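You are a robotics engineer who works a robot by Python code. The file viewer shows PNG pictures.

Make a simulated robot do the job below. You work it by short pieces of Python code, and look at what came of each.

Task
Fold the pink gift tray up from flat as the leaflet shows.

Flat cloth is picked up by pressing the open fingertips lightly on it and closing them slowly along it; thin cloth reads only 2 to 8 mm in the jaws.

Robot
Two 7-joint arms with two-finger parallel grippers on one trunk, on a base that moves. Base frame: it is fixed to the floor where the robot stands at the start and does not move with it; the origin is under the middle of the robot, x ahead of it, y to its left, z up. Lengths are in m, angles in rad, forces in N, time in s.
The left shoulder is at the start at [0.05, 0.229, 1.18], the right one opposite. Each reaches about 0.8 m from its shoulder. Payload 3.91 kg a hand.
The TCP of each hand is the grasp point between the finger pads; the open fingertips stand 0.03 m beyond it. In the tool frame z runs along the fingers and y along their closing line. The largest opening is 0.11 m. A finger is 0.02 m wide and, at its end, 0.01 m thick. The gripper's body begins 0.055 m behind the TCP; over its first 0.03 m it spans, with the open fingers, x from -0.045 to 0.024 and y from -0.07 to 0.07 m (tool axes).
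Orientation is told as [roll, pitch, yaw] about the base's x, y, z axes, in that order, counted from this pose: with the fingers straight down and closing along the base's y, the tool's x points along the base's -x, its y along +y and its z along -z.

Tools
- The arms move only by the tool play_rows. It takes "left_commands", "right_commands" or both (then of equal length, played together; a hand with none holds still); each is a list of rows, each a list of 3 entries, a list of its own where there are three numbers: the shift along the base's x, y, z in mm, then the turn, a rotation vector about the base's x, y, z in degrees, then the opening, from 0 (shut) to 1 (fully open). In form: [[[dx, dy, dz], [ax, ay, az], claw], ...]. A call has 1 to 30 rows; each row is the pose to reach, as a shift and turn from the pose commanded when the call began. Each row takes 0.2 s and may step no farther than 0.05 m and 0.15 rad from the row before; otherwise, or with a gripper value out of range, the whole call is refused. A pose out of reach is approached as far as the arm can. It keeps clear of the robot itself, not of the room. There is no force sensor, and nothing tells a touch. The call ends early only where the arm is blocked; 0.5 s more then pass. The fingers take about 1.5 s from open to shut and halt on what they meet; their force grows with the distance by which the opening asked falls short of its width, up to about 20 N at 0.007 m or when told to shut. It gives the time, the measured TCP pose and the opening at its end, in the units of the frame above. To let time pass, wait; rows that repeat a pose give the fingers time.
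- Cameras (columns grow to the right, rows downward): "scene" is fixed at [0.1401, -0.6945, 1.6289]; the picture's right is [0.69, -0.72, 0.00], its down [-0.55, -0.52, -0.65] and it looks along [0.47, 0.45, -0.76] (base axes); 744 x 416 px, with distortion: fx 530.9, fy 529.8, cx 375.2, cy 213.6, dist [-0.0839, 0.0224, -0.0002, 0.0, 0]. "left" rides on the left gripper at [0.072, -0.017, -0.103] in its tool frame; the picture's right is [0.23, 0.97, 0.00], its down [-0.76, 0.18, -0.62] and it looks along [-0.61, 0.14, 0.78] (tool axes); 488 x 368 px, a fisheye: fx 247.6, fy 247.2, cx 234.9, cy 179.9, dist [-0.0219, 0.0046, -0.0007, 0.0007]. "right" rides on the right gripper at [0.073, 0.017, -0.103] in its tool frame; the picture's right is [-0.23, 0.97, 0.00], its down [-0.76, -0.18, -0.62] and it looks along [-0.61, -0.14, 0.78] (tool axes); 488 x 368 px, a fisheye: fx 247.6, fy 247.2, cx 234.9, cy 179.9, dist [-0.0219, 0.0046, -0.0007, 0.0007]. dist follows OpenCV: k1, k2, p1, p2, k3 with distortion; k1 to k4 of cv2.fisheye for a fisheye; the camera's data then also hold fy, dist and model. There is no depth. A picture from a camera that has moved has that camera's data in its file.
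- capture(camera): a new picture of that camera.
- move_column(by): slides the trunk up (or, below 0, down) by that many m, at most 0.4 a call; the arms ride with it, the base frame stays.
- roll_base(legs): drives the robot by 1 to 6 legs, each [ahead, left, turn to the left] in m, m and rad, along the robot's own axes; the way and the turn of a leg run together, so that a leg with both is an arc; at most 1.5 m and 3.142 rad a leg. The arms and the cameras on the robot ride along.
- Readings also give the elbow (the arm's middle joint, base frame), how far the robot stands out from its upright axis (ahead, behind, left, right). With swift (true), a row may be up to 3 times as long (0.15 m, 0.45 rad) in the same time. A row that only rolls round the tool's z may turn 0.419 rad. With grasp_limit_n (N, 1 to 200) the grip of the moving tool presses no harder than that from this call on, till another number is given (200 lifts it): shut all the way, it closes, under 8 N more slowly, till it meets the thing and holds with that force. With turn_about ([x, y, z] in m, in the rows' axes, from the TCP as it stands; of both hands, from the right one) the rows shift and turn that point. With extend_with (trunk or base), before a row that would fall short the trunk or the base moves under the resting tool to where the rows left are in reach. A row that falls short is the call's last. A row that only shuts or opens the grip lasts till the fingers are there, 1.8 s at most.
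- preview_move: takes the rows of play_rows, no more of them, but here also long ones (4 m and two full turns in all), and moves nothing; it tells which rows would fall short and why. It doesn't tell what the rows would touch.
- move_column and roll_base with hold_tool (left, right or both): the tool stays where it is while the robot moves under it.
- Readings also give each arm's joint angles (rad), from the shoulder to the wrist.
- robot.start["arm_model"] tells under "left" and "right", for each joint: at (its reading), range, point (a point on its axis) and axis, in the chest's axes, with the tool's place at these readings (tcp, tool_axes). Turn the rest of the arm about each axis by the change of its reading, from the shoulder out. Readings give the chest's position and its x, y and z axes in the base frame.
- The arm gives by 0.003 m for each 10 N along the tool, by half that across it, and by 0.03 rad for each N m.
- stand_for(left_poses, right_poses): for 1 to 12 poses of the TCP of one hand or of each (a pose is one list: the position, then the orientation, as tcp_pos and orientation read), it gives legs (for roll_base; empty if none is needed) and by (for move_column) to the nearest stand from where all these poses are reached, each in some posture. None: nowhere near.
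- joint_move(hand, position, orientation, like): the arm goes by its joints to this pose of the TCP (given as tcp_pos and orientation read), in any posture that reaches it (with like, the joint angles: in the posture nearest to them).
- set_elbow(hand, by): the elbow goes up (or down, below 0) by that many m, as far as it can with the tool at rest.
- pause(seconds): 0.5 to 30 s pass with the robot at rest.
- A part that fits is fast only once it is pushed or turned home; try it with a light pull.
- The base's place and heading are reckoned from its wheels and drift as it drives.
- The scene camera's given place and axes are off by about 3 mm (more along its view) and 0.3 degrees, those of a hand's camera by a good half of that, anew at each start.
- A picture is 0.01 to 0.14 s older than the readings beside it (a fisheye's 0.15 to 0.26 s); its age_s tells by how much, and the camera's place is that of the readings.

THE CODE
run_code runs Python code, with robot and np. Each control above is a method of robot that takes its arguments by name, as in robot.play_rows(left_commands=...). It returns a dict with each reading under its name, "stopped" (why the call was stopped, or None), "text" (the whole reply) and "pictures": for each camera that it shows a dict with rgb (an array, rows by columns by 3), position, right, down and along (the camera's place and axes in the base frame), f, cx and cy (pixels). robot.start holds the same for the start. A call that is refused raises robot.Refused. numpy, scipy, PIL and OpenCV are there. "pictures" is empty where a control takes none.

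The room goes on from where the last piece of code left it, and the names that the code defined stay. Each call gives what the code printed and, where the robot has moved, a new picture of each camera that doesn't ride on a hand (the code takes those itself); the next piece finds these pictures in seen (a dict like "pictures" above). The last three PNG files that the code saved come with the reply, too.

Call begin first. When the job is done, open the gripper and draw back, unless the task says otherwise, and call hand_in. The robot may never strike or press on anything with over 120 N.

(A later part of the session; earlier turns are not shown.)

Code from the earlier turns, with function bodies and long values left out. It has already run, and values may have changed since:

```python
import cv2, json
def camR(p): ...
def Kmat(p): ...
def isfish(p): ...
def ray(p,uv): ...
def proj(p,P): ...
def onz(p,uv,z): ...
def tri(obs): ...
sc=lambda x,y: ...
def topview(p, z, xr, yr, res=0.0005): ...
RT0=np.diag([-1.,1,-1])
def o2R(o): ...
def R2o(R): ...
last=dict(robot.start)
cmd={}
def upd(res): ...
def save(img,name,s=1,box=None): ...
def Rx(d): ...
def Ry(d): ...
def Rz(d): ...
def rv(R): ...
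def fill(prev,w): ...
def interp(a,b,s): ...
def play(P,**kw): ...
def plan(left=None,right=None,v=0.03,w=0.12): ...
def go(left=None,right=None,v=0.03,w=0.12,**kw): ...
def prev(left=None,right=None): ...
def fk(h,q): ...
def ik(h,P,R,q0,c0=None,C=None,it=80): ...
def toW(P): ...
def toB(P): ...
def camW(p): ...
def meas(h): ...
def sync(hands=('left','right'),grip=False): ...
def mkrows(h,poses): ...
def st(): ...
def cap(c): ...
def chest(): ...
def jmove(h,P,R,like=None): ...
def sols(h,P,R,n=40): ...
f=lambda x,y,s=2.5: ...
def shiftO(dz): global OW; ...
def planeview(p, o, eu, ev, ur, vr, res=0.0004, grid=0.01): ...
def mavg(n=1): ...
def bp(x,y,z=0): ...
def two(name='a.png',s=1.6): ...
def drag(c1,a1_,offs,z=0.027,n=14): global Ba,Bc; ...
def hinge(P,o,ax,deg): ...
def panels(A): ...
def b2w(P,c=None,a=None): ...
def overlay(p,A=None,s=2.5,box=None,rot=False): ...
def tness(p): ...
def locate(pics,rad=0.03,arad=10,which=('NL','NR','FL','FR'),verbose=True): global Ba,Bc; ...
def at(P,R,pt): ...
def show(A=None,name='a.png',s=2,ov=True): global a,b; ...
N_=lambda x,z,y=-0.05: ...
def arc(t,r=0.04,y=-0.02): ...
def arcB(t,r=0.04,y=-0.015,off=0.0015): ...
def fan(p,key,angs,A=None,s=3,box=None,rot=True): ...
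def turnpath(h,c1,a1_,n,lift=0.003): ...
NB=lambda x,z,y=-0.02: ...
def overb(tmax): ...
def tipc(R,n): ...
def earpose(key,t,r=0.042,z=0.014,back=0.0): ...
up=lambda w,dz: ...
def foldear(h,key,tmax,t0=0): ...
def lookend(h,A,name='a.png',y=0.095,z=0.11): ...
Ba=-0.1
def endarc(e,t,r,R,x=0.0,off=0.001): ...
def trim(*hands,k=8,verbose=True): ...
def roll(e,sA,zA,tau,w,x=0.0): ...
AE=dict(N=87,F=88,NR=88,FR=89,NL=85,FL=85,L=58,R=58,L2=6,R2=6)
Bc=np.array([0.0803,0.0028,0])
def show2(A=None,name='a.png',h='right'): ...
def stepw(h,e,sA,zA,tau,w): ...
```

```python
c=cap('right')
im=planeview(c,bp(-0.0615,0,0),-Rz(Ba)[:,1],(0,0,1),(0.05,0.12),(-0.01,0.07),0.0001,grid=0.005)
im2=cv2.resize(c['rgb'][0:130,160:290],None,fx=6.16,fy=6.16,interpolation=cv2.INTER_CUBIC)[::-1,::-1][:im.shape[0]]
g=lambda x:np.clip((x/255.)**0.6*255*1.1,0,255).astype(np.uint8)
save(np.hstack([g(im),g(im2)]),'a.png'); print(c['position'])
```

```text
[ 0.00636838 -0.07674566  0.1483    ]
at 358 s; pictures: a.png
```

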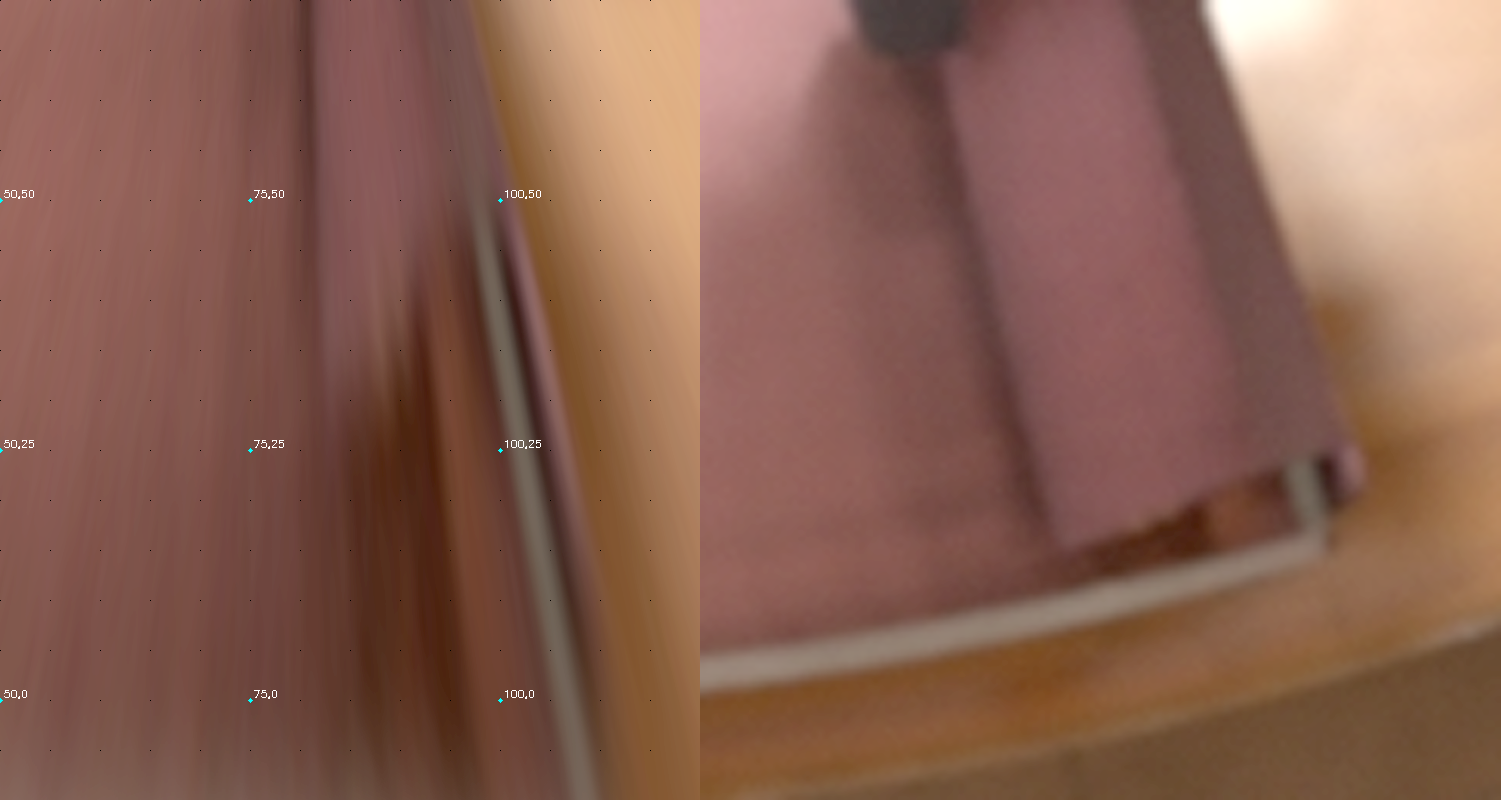

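```python
def w2b(P): return (np.array(P)-np.r_[Bc[:2],0])@Rz(Ba)
q=lambda X,Y:(160+(801-(X-700))/6.16-.5,(801-Y)/6.16-.5)
for k,(X,Y,z) in dict(foot=(1065,548,.002),foot2=(975,200,.002),rim_in=(1240,478,.053),rim_in2=(1185,200,.053),rim_out=(1345,445,.053),rim_out2=(1272,200,.053),ear=(1305,490,.051),wallcorner=(1320,545,.051),earfoot=(1275,495,.002)).items():
    print(k,(w2b(onz(c,q(X,Y),z))*1000).round(1))
```

```text
foot [[-58.4 -83.3   2. ]]
foot2 [[-21.5 -83.    2. ]]
rim_in [[-62.1 -93.4  53. ]]
rim_in2 [[-43.1 -95.1  53. ]]
rim_out [[ -61.9 -100.3   53. ]]
rim_out2 [[ -44.6 -100.7   53. ]]
ear [[-63.8 -97.4  51. ]]
wallcorner [[-67.6 -97.3  51. ]]
earfoot [[ -58.5 -103.5    2. ]]
at 358 s; pictures: none, as the robot has not moved
```

```python
def pinch(e,sc_,z,tau,g=0.0,x=0.0):
    sy=1 if e=='L' else -1; R=Rz(Ba)@Rx(-sy*tau)@RT0
    return (at(bp(x,sy*(0.1005-sc_),z),R,(0,0,0.03)),R,g)
for t in (2,4,6,8):
    go(right=pinch('R',0.004,0.0145,t),w=0.02); P,R=meas('right')
    print(t,last['right_grip_width'],(w2b(P+R@[0,0,.03])*1000).round(1),np.degrees(R2o(R)).round(1))
c=show2()
```

```text
2 0.0122 [ -0.4 -95.9  14.1] [ 2.2 -0.3 -0.3]
4 0.0103 [ -0.5 -97.   15.2] [ 3.7 -0.1 -0.5]
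6 0.0087 [  0.6 -97.8  14.5] [ 4.8 -0.2 -0.3]
8 0.009 [  0.5 -97.5  14.5] [ 6.4  0.  -0.2]
at 361 s; pictures: scene, a.png
```

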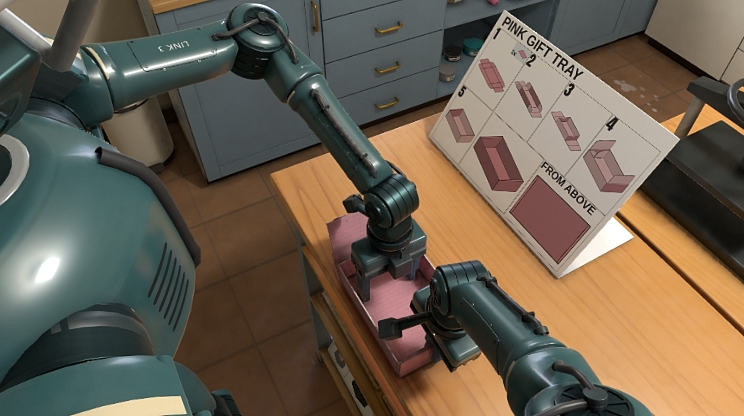

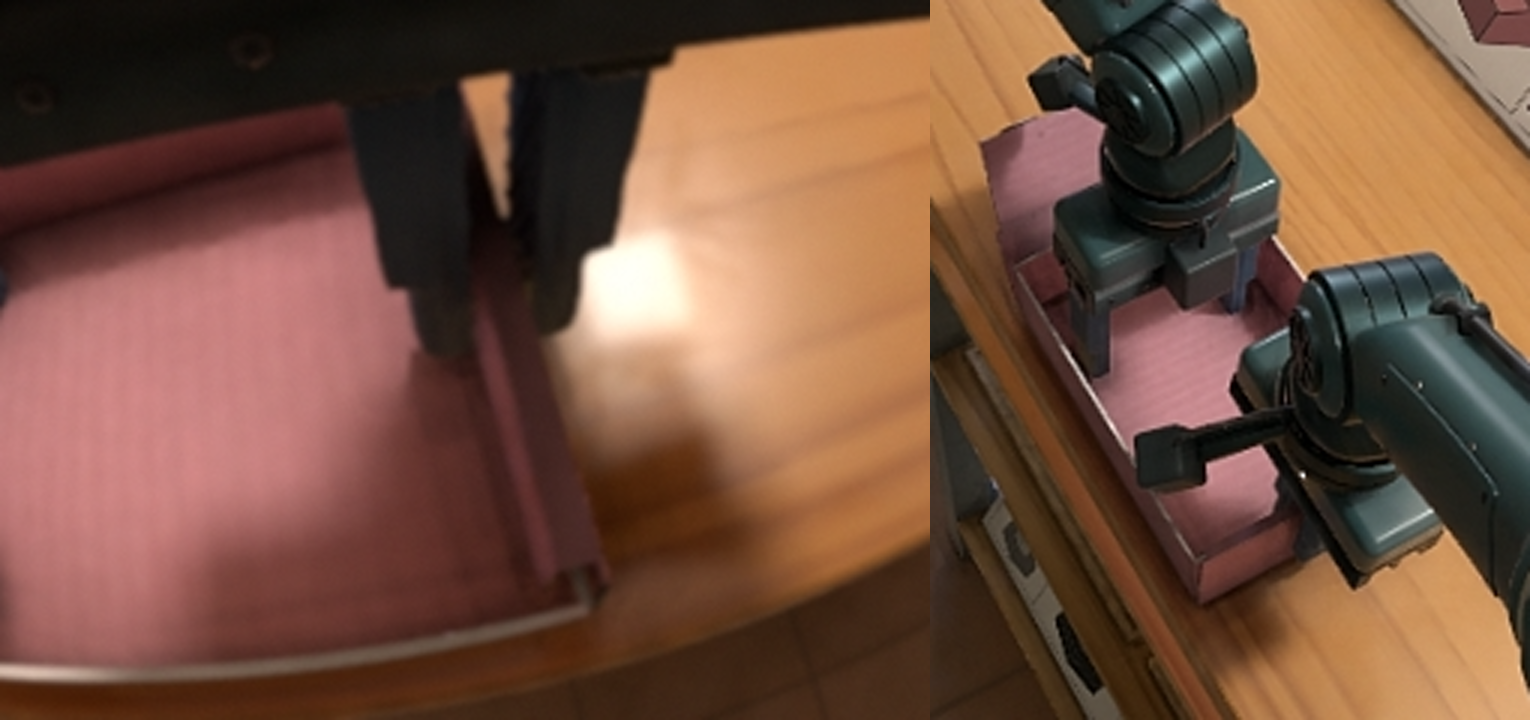

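```python
def rock(h,e,seq):
    for sc_,z,t in seq:
        go(**{h:pinch(e,sc_,z,t)},w=0.02,v=0.002); P,R=meas(h)
        print(t,last[h+'_grip_width'],(w2b(P+R@[0,0,.03])*1000).round(1),np.degrees(R2o(R)).round(1))
rock('right','R',[(.0035,.0145,5),(.003,.0145,3),(.0025,.0145,1.5),(.0022,.0145,0)])
c=show2()
```

```text
5 0.0082 [  0.5 -98.   14.3] [ 4.3 -0.1 -0.3]
3 0.0077 [  0.6 -98.2  14.1] [ 3.  -0.1 -0.3]
1.5 0.0064 [  -1.3 -100.    14. ] [ 1.1 -0.1 -0.4]
0 0.006 [  -1.4 -100.3   13.9] [-0.2 -0.1 -0.3]
at 364 s; pictures: scene, a.png
```

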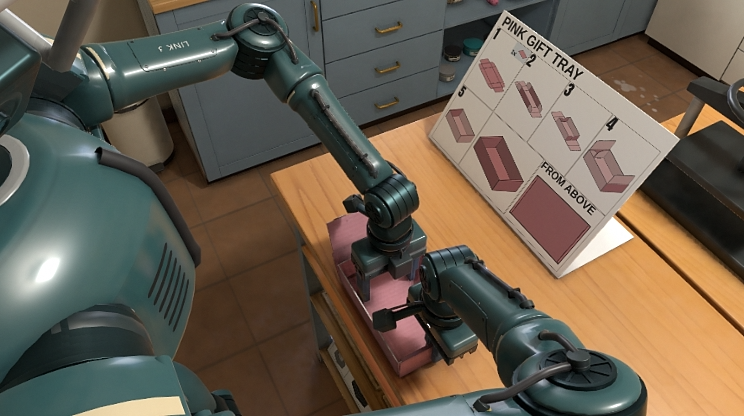

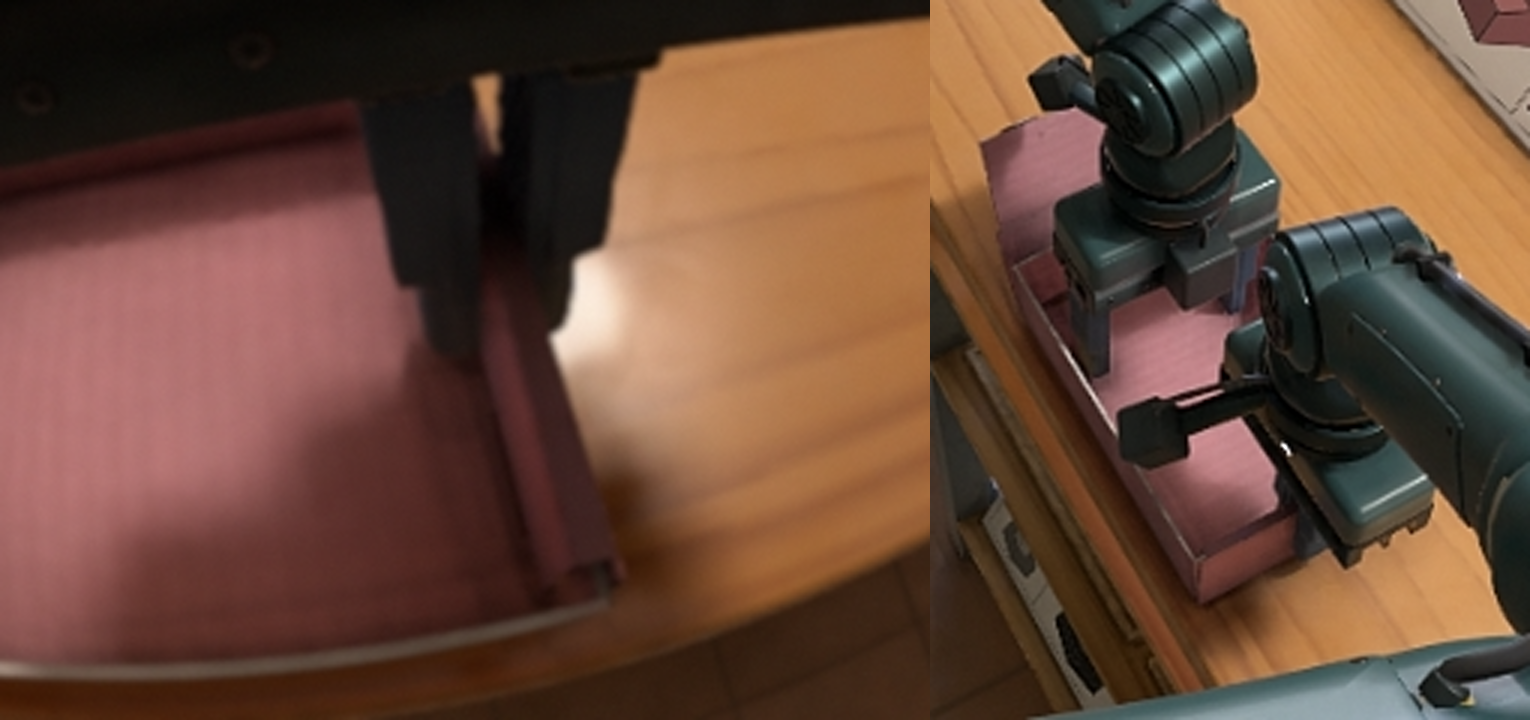

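```python
rock('right','R',[(.0018,.014,-1.5),(.0014,.0135,-3),(.002,.0135,-1)])
for w_ in (0.004,0.008,0.012):
    p_=fill(cmd['right'],(None,None,w_/0.11)); play({'right':[p_]*3}); print(w_,last['right_grip_width'])
c=show2(name='a.png')
p_=fill(cmd['right'],(None,None,0.024/0.11)); play({'right':[p_]*3})
c=show2(name='b.png')
```

```text
-1.5 0.0059 [ 1.000e-01 -1.006e+02  1.500e+01] [-1.3 -0.1 -0.3]
-3 0.0062 [ 1.000e-01 -1.008e+02  1.490e+01] [-2.1 -0.1 -0.3]
-1 0.0059 [ 1.000e-01 -1.005e+02  1.490e+01] [-1.1  0.  -0.4]
0.004 0.006
0.008 0.009
0.012 0.0122
at 371 s; pictures: scene, a.png, b.png
```

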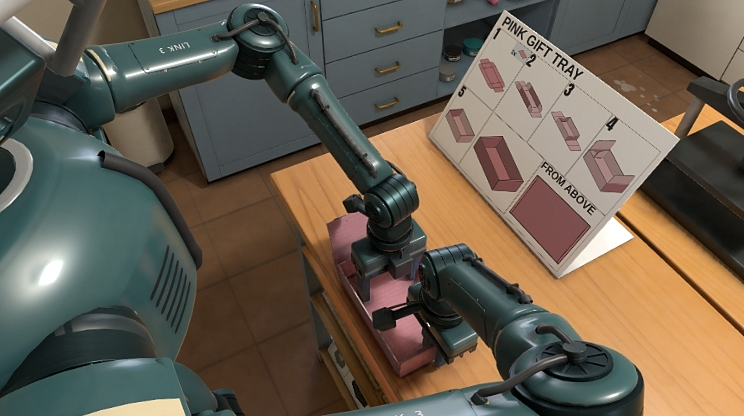

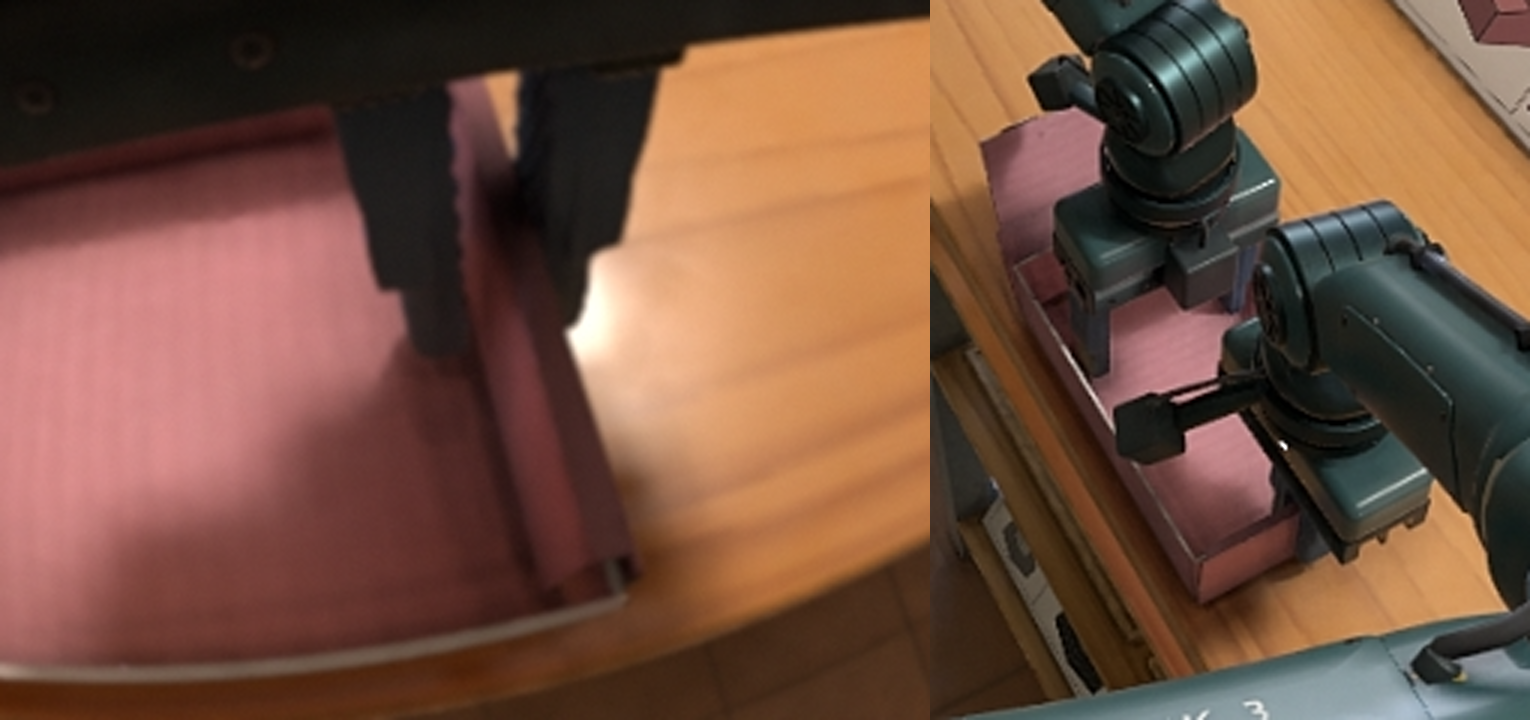

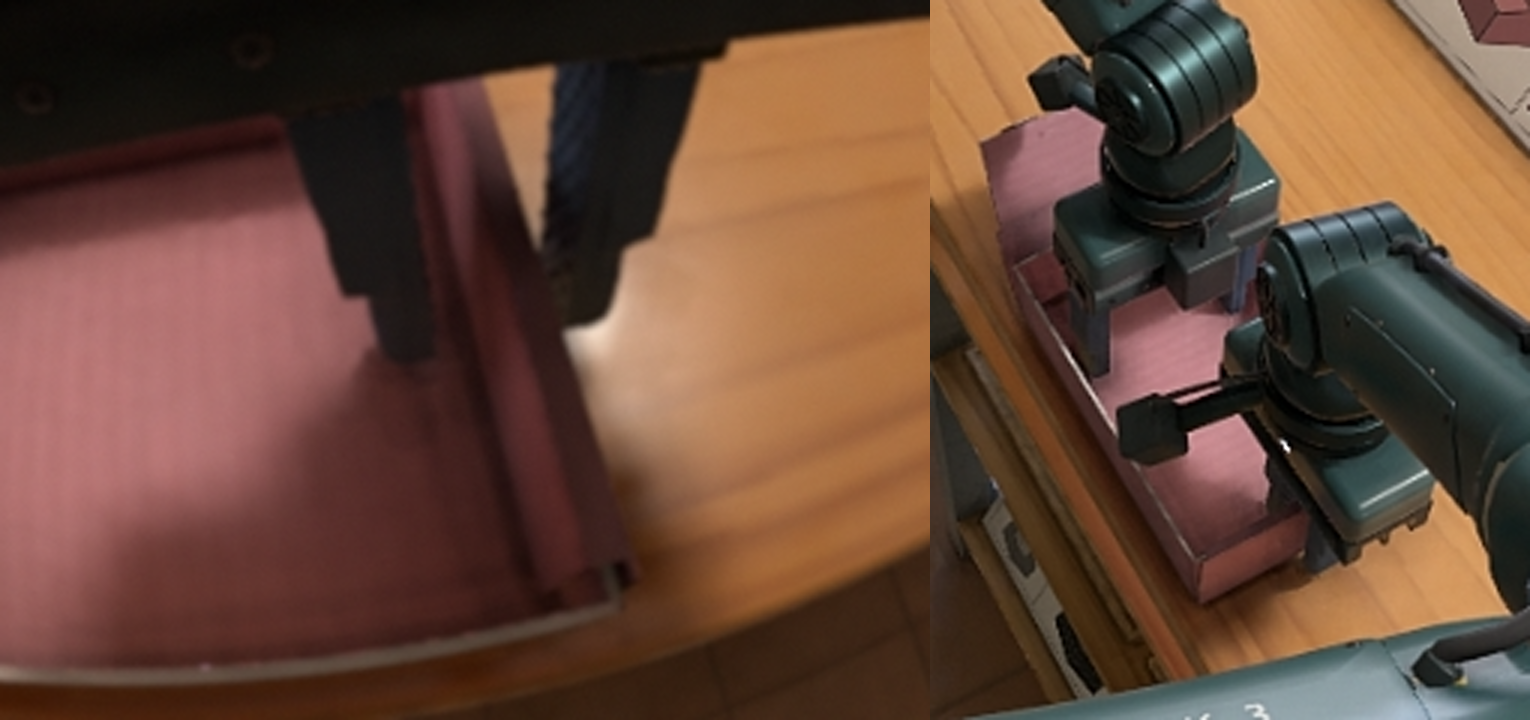

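```python
go(right=(cmd['right'][0]+[0,0,0.07],),v=0.012)
go(left=(bp(0,0.05,0.04),),v=0.005)
go(left=(bp(0,0.05,0.125),),v=0.02)
go(right=(bp(0.0,-0.2,0.16),Rz(Ba)@RT0,1))
go(left=(bp(0,-0.04,0.11),Rz(Ba)@Rx(-5)@Rz(-90)@RT0,1))
AE.update(R=90,R2=180)
upd(robot.pause(seconds=0.5)); a=cap('left')
save(np.hstack([overlay(a,AE,s=3,rot=True,box=(90,0,400,240)),cv2.resize(g(a['rgb'][:240,90:400]),None,fx=3,fy=3,interpolation=cv2.INTER_CUBIC)[::-1,::-1]]),'a.png')
```

```text
at 379 s; pictures: scene, a.png
```

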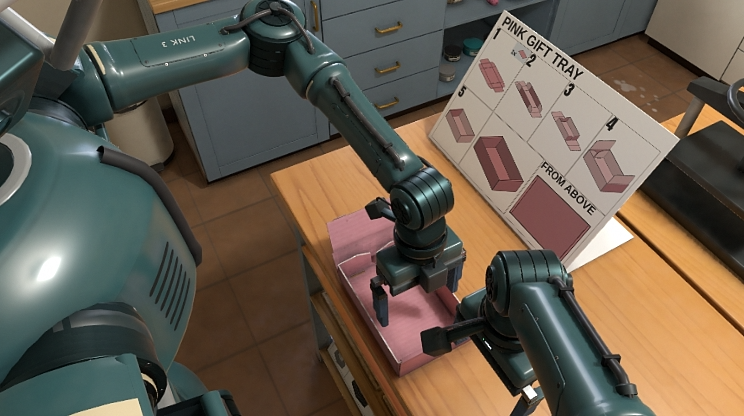

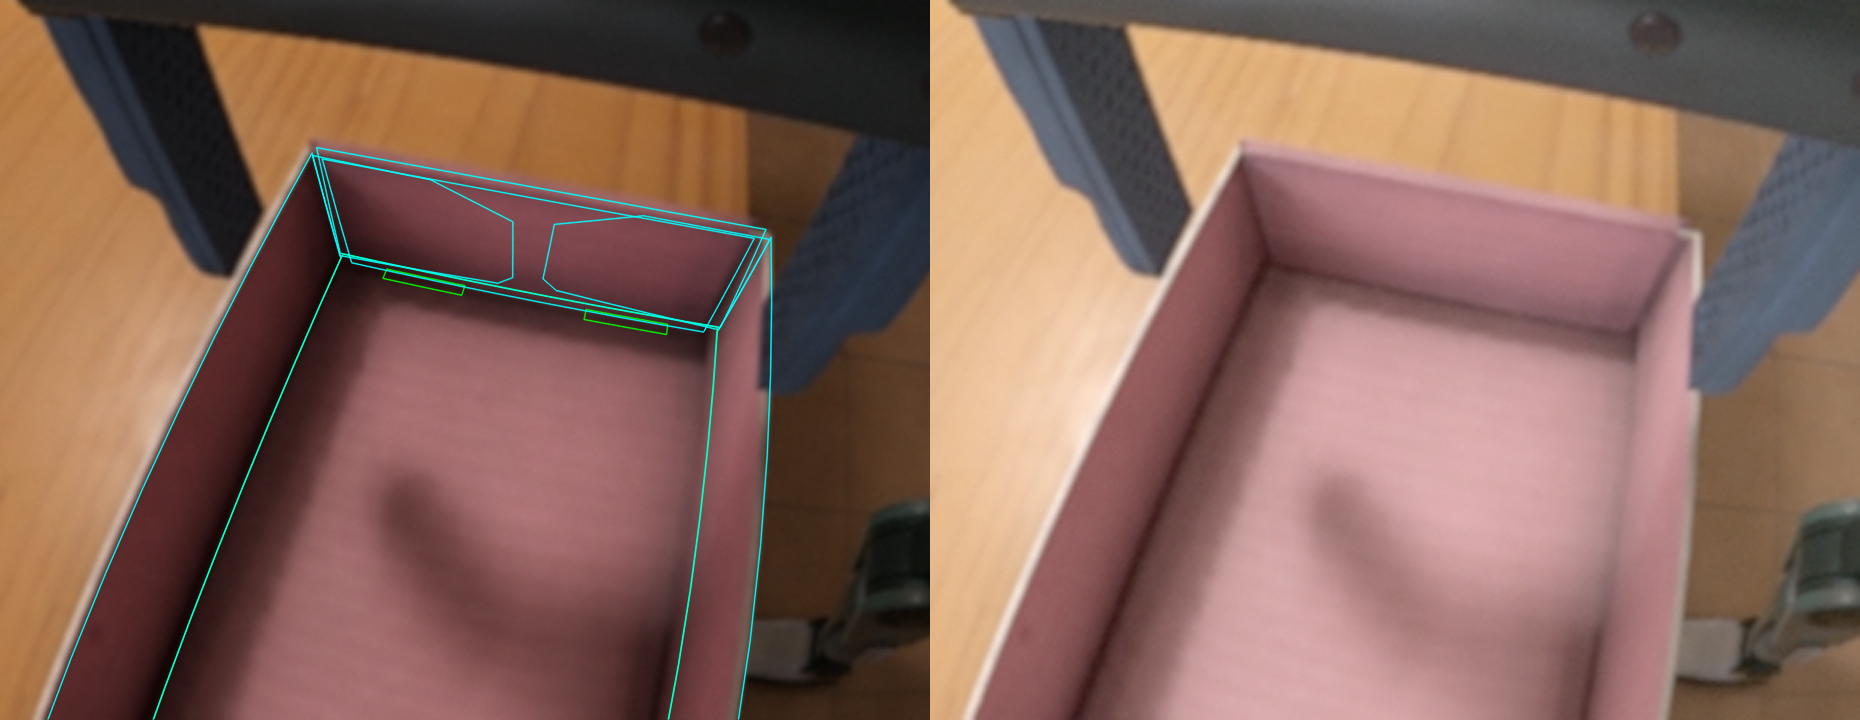

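```python
go(left=[(bp(0,0.0,0.16),Rz(Ba-90)@RT0,1),(bp(0,0.125,0.16),Rz(Ba)@RT0,1)],v=0.025)
go(right=[(bp(0,-0.13,0.15),Rz(Ba+90)@RT0,0.7),(bp(0,-0.05,0.115),)],v=0.025)
go(right=(bp(0,-0.05,0.042),),v=0.012); trim('right','left',k=6)
go(right=(bp(0,-0.05,0.027),),v=0.004); st()
ims=[]
for yy,xx in((0.125,0.0),(0.125,-0.02)):
    go(left=(bp(xx,yy,0.145),)); upd(robot.pause(seconds=0.5)); a=cap('left'); ims.append(overlay(a,AE,s=4,rot=True,box=(140,0,340,220)))
save(np.hstack(ims),'a.png')
```

```text
trim right [ 0.4  0.2 -0. ] sd [0.9 1.1 0.6] [-0.3   0.02 -0.01]
trim left [-0.  -0.8  0.7] sd [0.8 0.8 0.6] [-0.12  0.34 -0.23]
left [ 81.3 127.6 159. ] [ 0.1 -0.4 -0.3] w 0.11 err [ 0.8 -0.2 -1. ] [ 0.1 -0.4 -0.2] q [ 1.66  0.61 -1.89  1.87  1.56 -1.29  1.23] elb [-37. 392. 432.]
right [ 80.4 -46.9  31.2] [-0.1 -0.2 90. ] w 0.0766 err [0.1 0.3 4.2] [ 0.2 -0.1  0.1] q [ 1.51  0.26 -2.13  1.58  1.49 -0.99 -0.19] elb [  11. -289.  386.]
t 394.1 stopped None
at 396 s; pictures: scene, a.png
```

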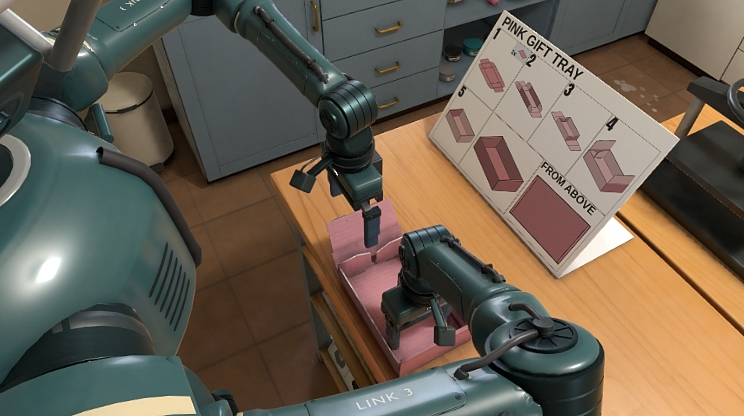

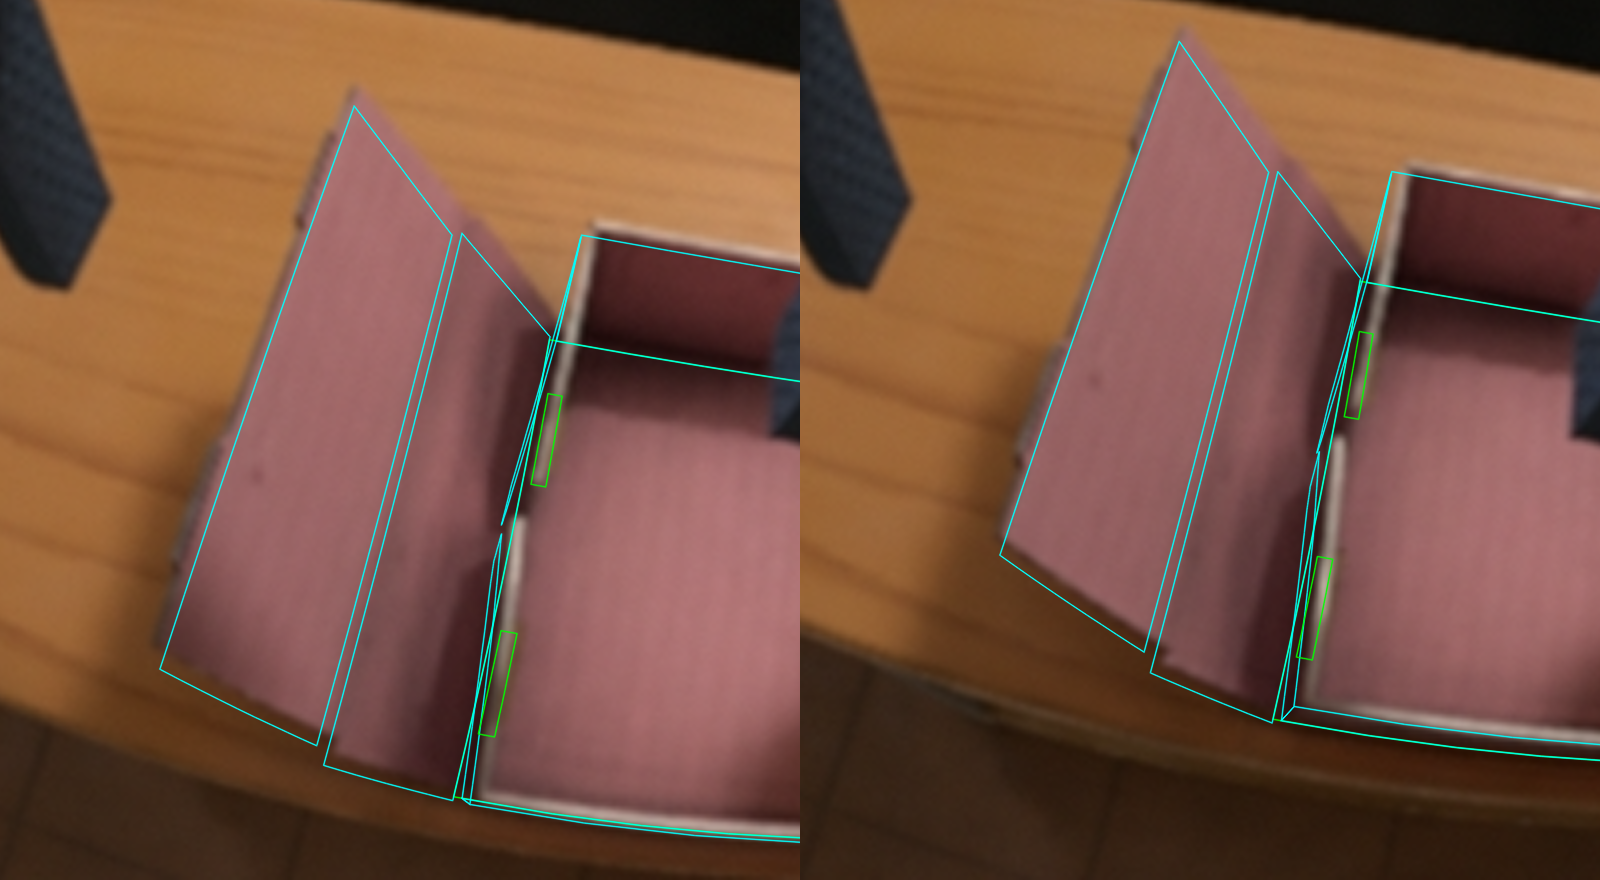

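```python
Bc=np.array([0.0822,0.0004,0])
go(left=[(bp(0,0.2,0.165),Rz(Ba)@Rx(-20)@RT0,0.042/0.11),roll('L',-0.115,0.09,45,0.042),roll('L',-0.11,0.044,45,0.042)],v=0.02)
trim('left',k=6)
go(left=roll('L',-0.03,0.044,45,0.042),v=0.005)
go(left=roll('L',-0.0025,0.044,45,0.042),v=0.004); st()
show2(name='a.png',h='left')
go(left=[roll('L',-0.002,z,t,0.042) for t,z in((38,.043),(30,.042),(22,.041),(14,.04),(6,.039))],v=0.004,w=0.05); st()
c=show2(name='b.png',h='left')
```

```text
trim left [-0.6 -0.2 -0.1] sd [0.4 0.5 0.8] [-0.02  0.03  0.21]
left [ 83.4 110.8  80.3] [-44.9  -0.1  -0.3] w 0.0421 err [1.1 1.1 0.2] [ 0.1 -0.1 -0.2] q [ 1.26  0.86 -1.8   1.72  2.08 -0.64  0.39] elb [-95. 450. 342.]
right [ 80.5 -46.7  31.2] [-0.1 -0.2 90. ] w 0.0766 err [0.3 0.5 4.2] [ 0.2 -0.1  0.1] q [ 1.52  0.26 -2.13  1.59  1.5  -1.   -0.19] elb [  14. -289.  383.]
t 408.1 stopped None
left [83.2 86.8 72.4] [-6.  -0.1 -0. ] w 0.0423 err [0.9 1.7 1.4] [ 0.  -0.1  0.1] q [ 1.6   0.44 -2.12  1.72  1.55 -0.94  1.25] elb [-11. 345. 412.]
right [ 80.5 -46.7  31.2] [-0.1 -0.2 90. ] w 0.0766 err [0.3 0.5 4.2] [ 0.2 -0.1  0.1] q [ 1.51  0.26 -2.13  1.58  1.49 -0.99 -0.19] elb [  15. -293.  386.]
t 412.1 stopped None
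at 413 s; pictures: scene, a.png, b.png
```

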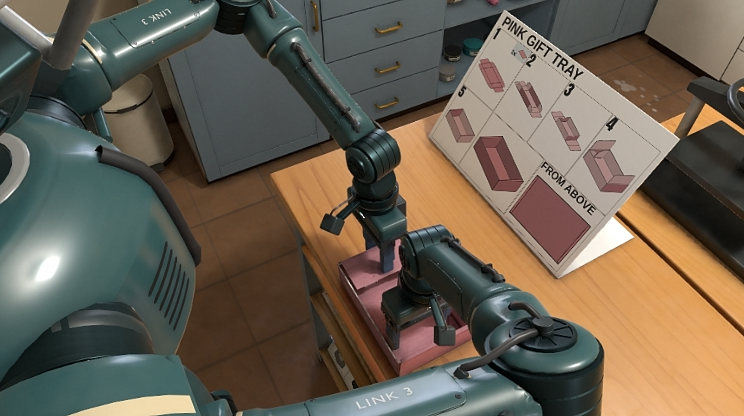

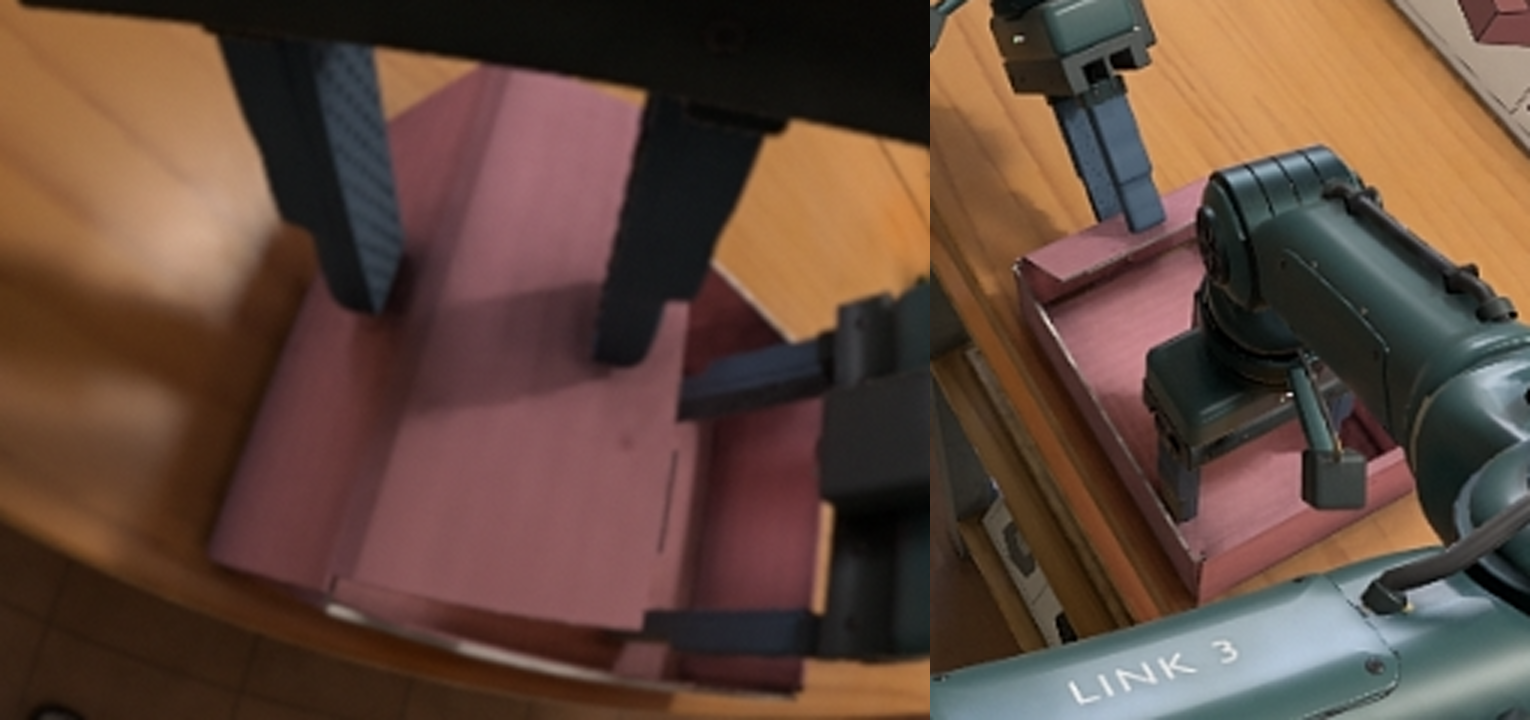

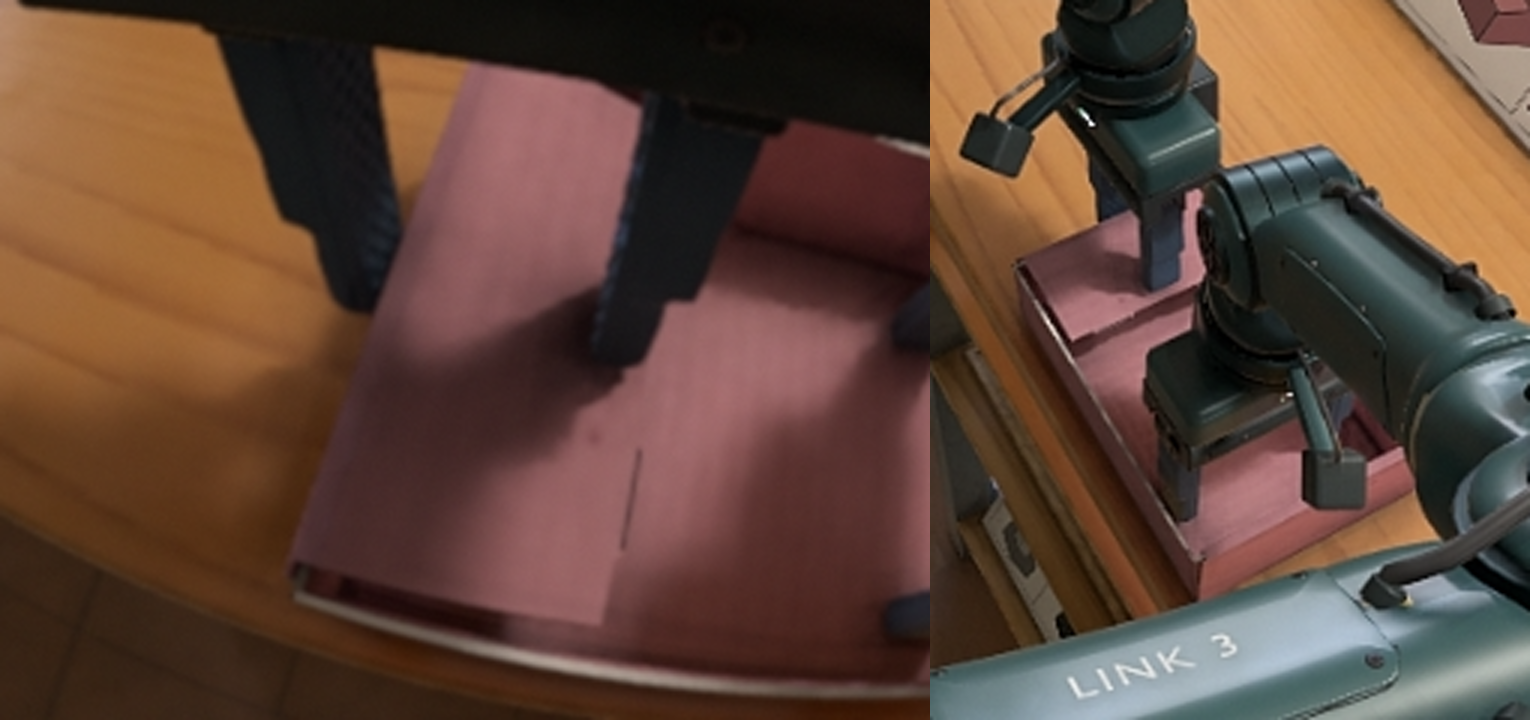

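```python
stepw('left','L',-0.0015,0.037,4,0.038); stepw('left','L',-0.0015,0.034,2,0.034)
go(left=roll('L',-0.0015,0.028,0,0.034),v=0.003)
for z,w_ in((.026,.030),(.021,.026),(.015,.022),(.013,.018)):
    stepw('left','L',-0.0012,z,0,w_); print(w_,last['left_grip_width'])
c=show2(name='a.png',h='left')
p_=fill(cmd['left'],pinch('L',0.0065,0.0135,0,0.012/0.11)); play({'left':[p_]*2}); print(last['left_grip_width'])
rock('left','L',[(.0055,.014,1.5),(.0048,.0145,3),(.004,.0145,4.5),(.004,.0145,6)])
c=show2(name='b.png',h='left')
```

```text
0.03 0.0308
0.026 0.0257
0.022 0.0217
0.018 0.019
0.0167
1.5 0.0128 [ 0.5 96.9 16.2] [-1.9 -0.1 -0.2]
3 0.0113 [ 0.7 97.1 17.2] [-2.8 -0.2 -0.2]
4.5 0.0092 [-0.4 97.  15.2] [-4.3  0.  -0.3]
6 0.0087 [-0.2 99.5 16.5] [-5.   0.  -0.2]
at 422 s; pictures: scene, a.png, b.png
```

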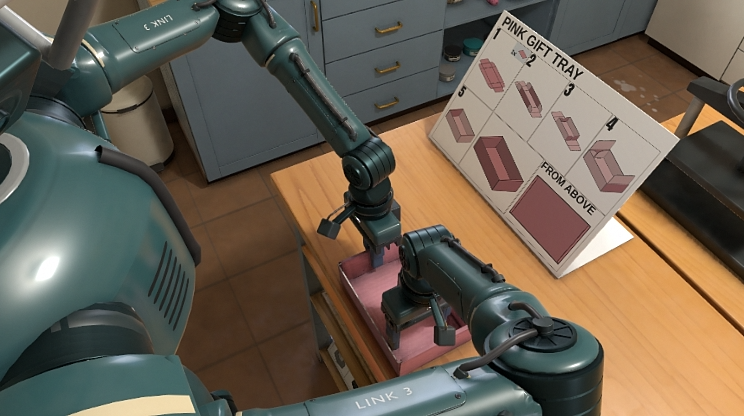

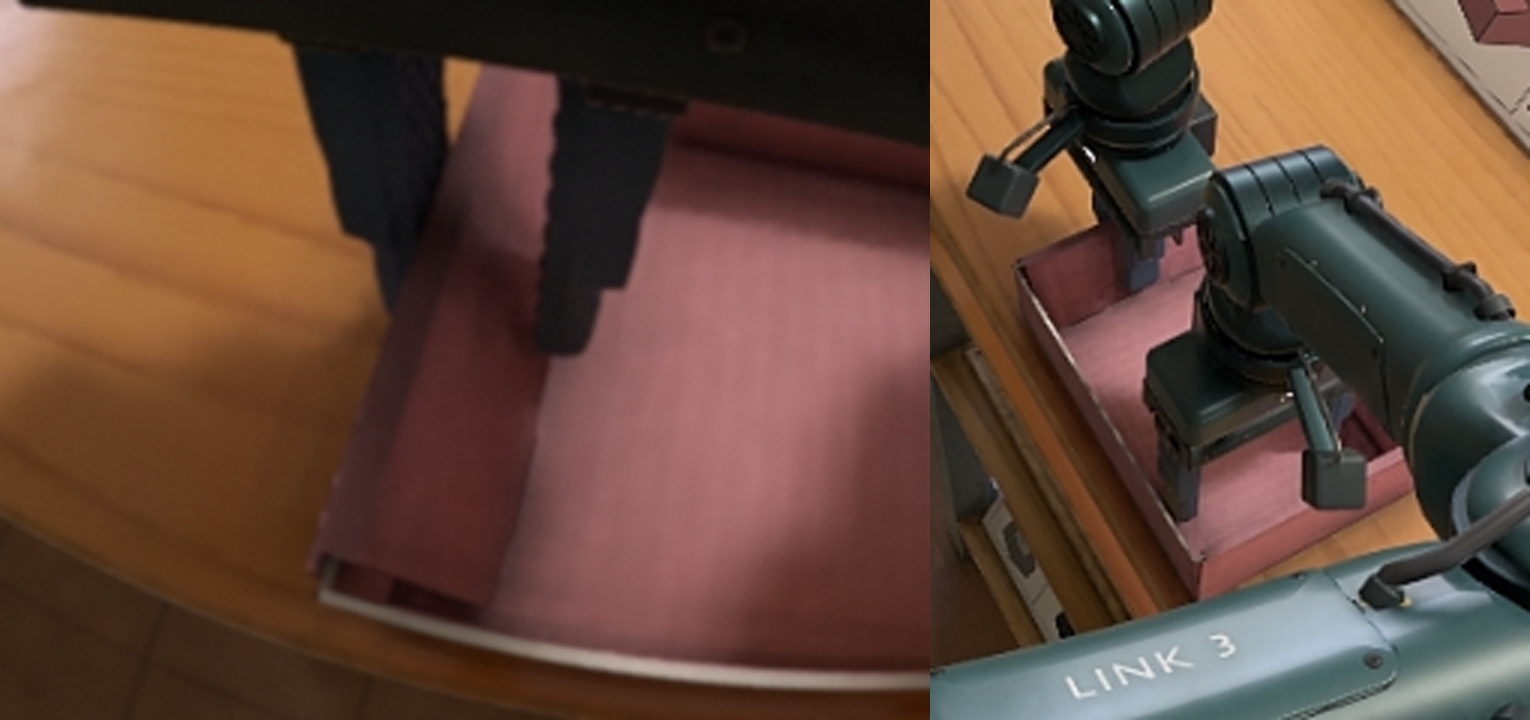

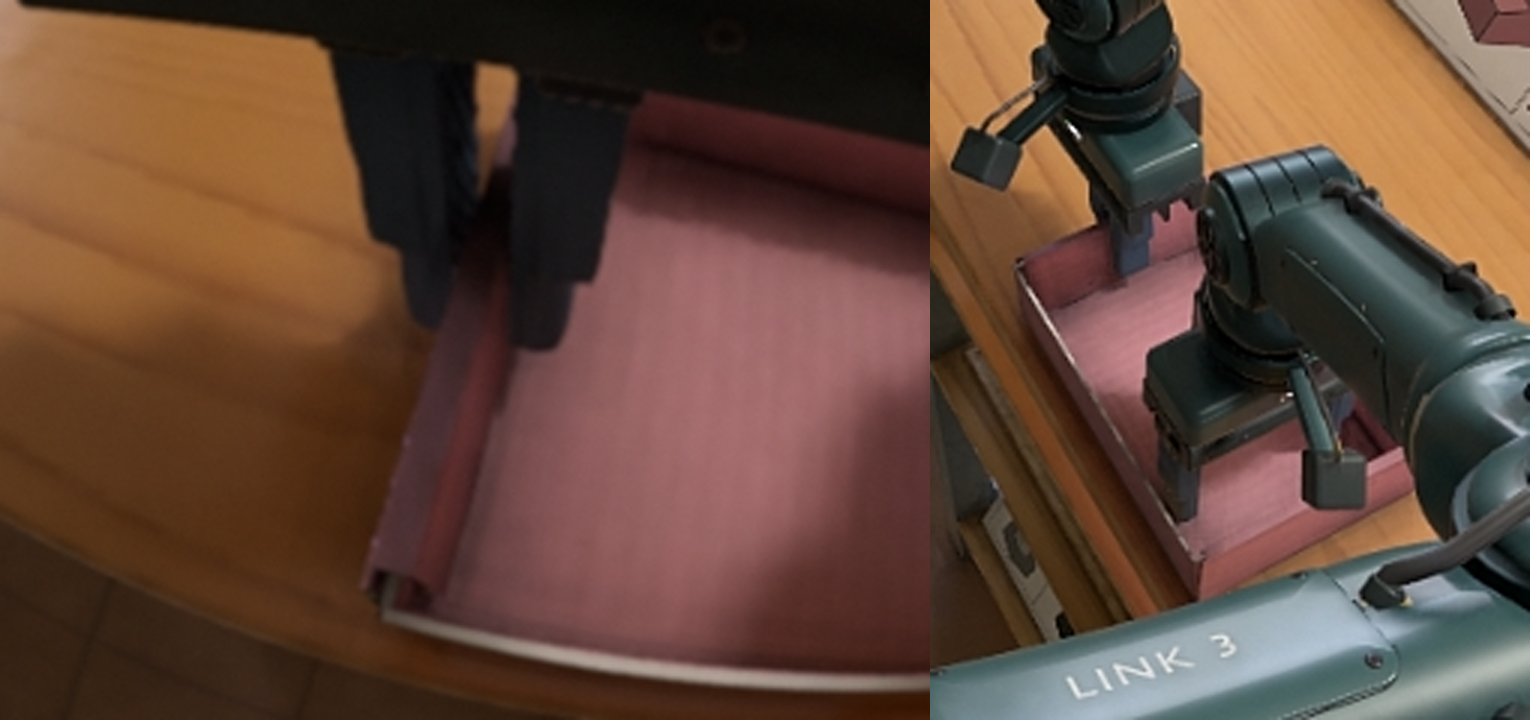

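```python
rock('left','L',[(.0035,.0145,4.5),(.003,.0145,3),(.0025,.0145,1.5),(.0022,.014,0),(.0018,.0135,-1.5),(.0014,.013,-3),(.002,.013,-1)])
c=show2(name='a.png',h='left')
if last['left_grip_width']<0.0066:
    for w_ in (0.004,0.008,0.012,0.024):
        p_=fill(cmd['left'],(None,None,w_/0.11)); play({'left':[p_]*3}); print(w_,last['left_grip_width'])
    c=show2(name='b.png',h='left')
```

```text
4.5 0.0084 [-0.1 99.7 16.5] [-4.2 -0.2 -0.3]
3 0.008 [ 0.6 98.3 15.9] [-3.   0.  -0.2]
1.5 0.0071 [ 0.5 98.8 15.9] [-1.4 -0.1 -0.3]
0 0.0061 [-0.  98.7 15.9] [ 0.2  0.1 -0.2]
-1.5 0.0064 [-0.  99.  15.8] [ 1.2  0.2 -0.3]
-3 0.0065 [ 0.1 99.3 15.7] [ 2.1  0.  -0.2]
-1 0.0061 [ 0.1 99.  15.7] [ 1.1  0.  -0.2]
0.004 0.0062
0.008 0.0088
0.012 0.0119
0.024 0.0241
at 431 s; pictures: scene, a.png, b.png
```

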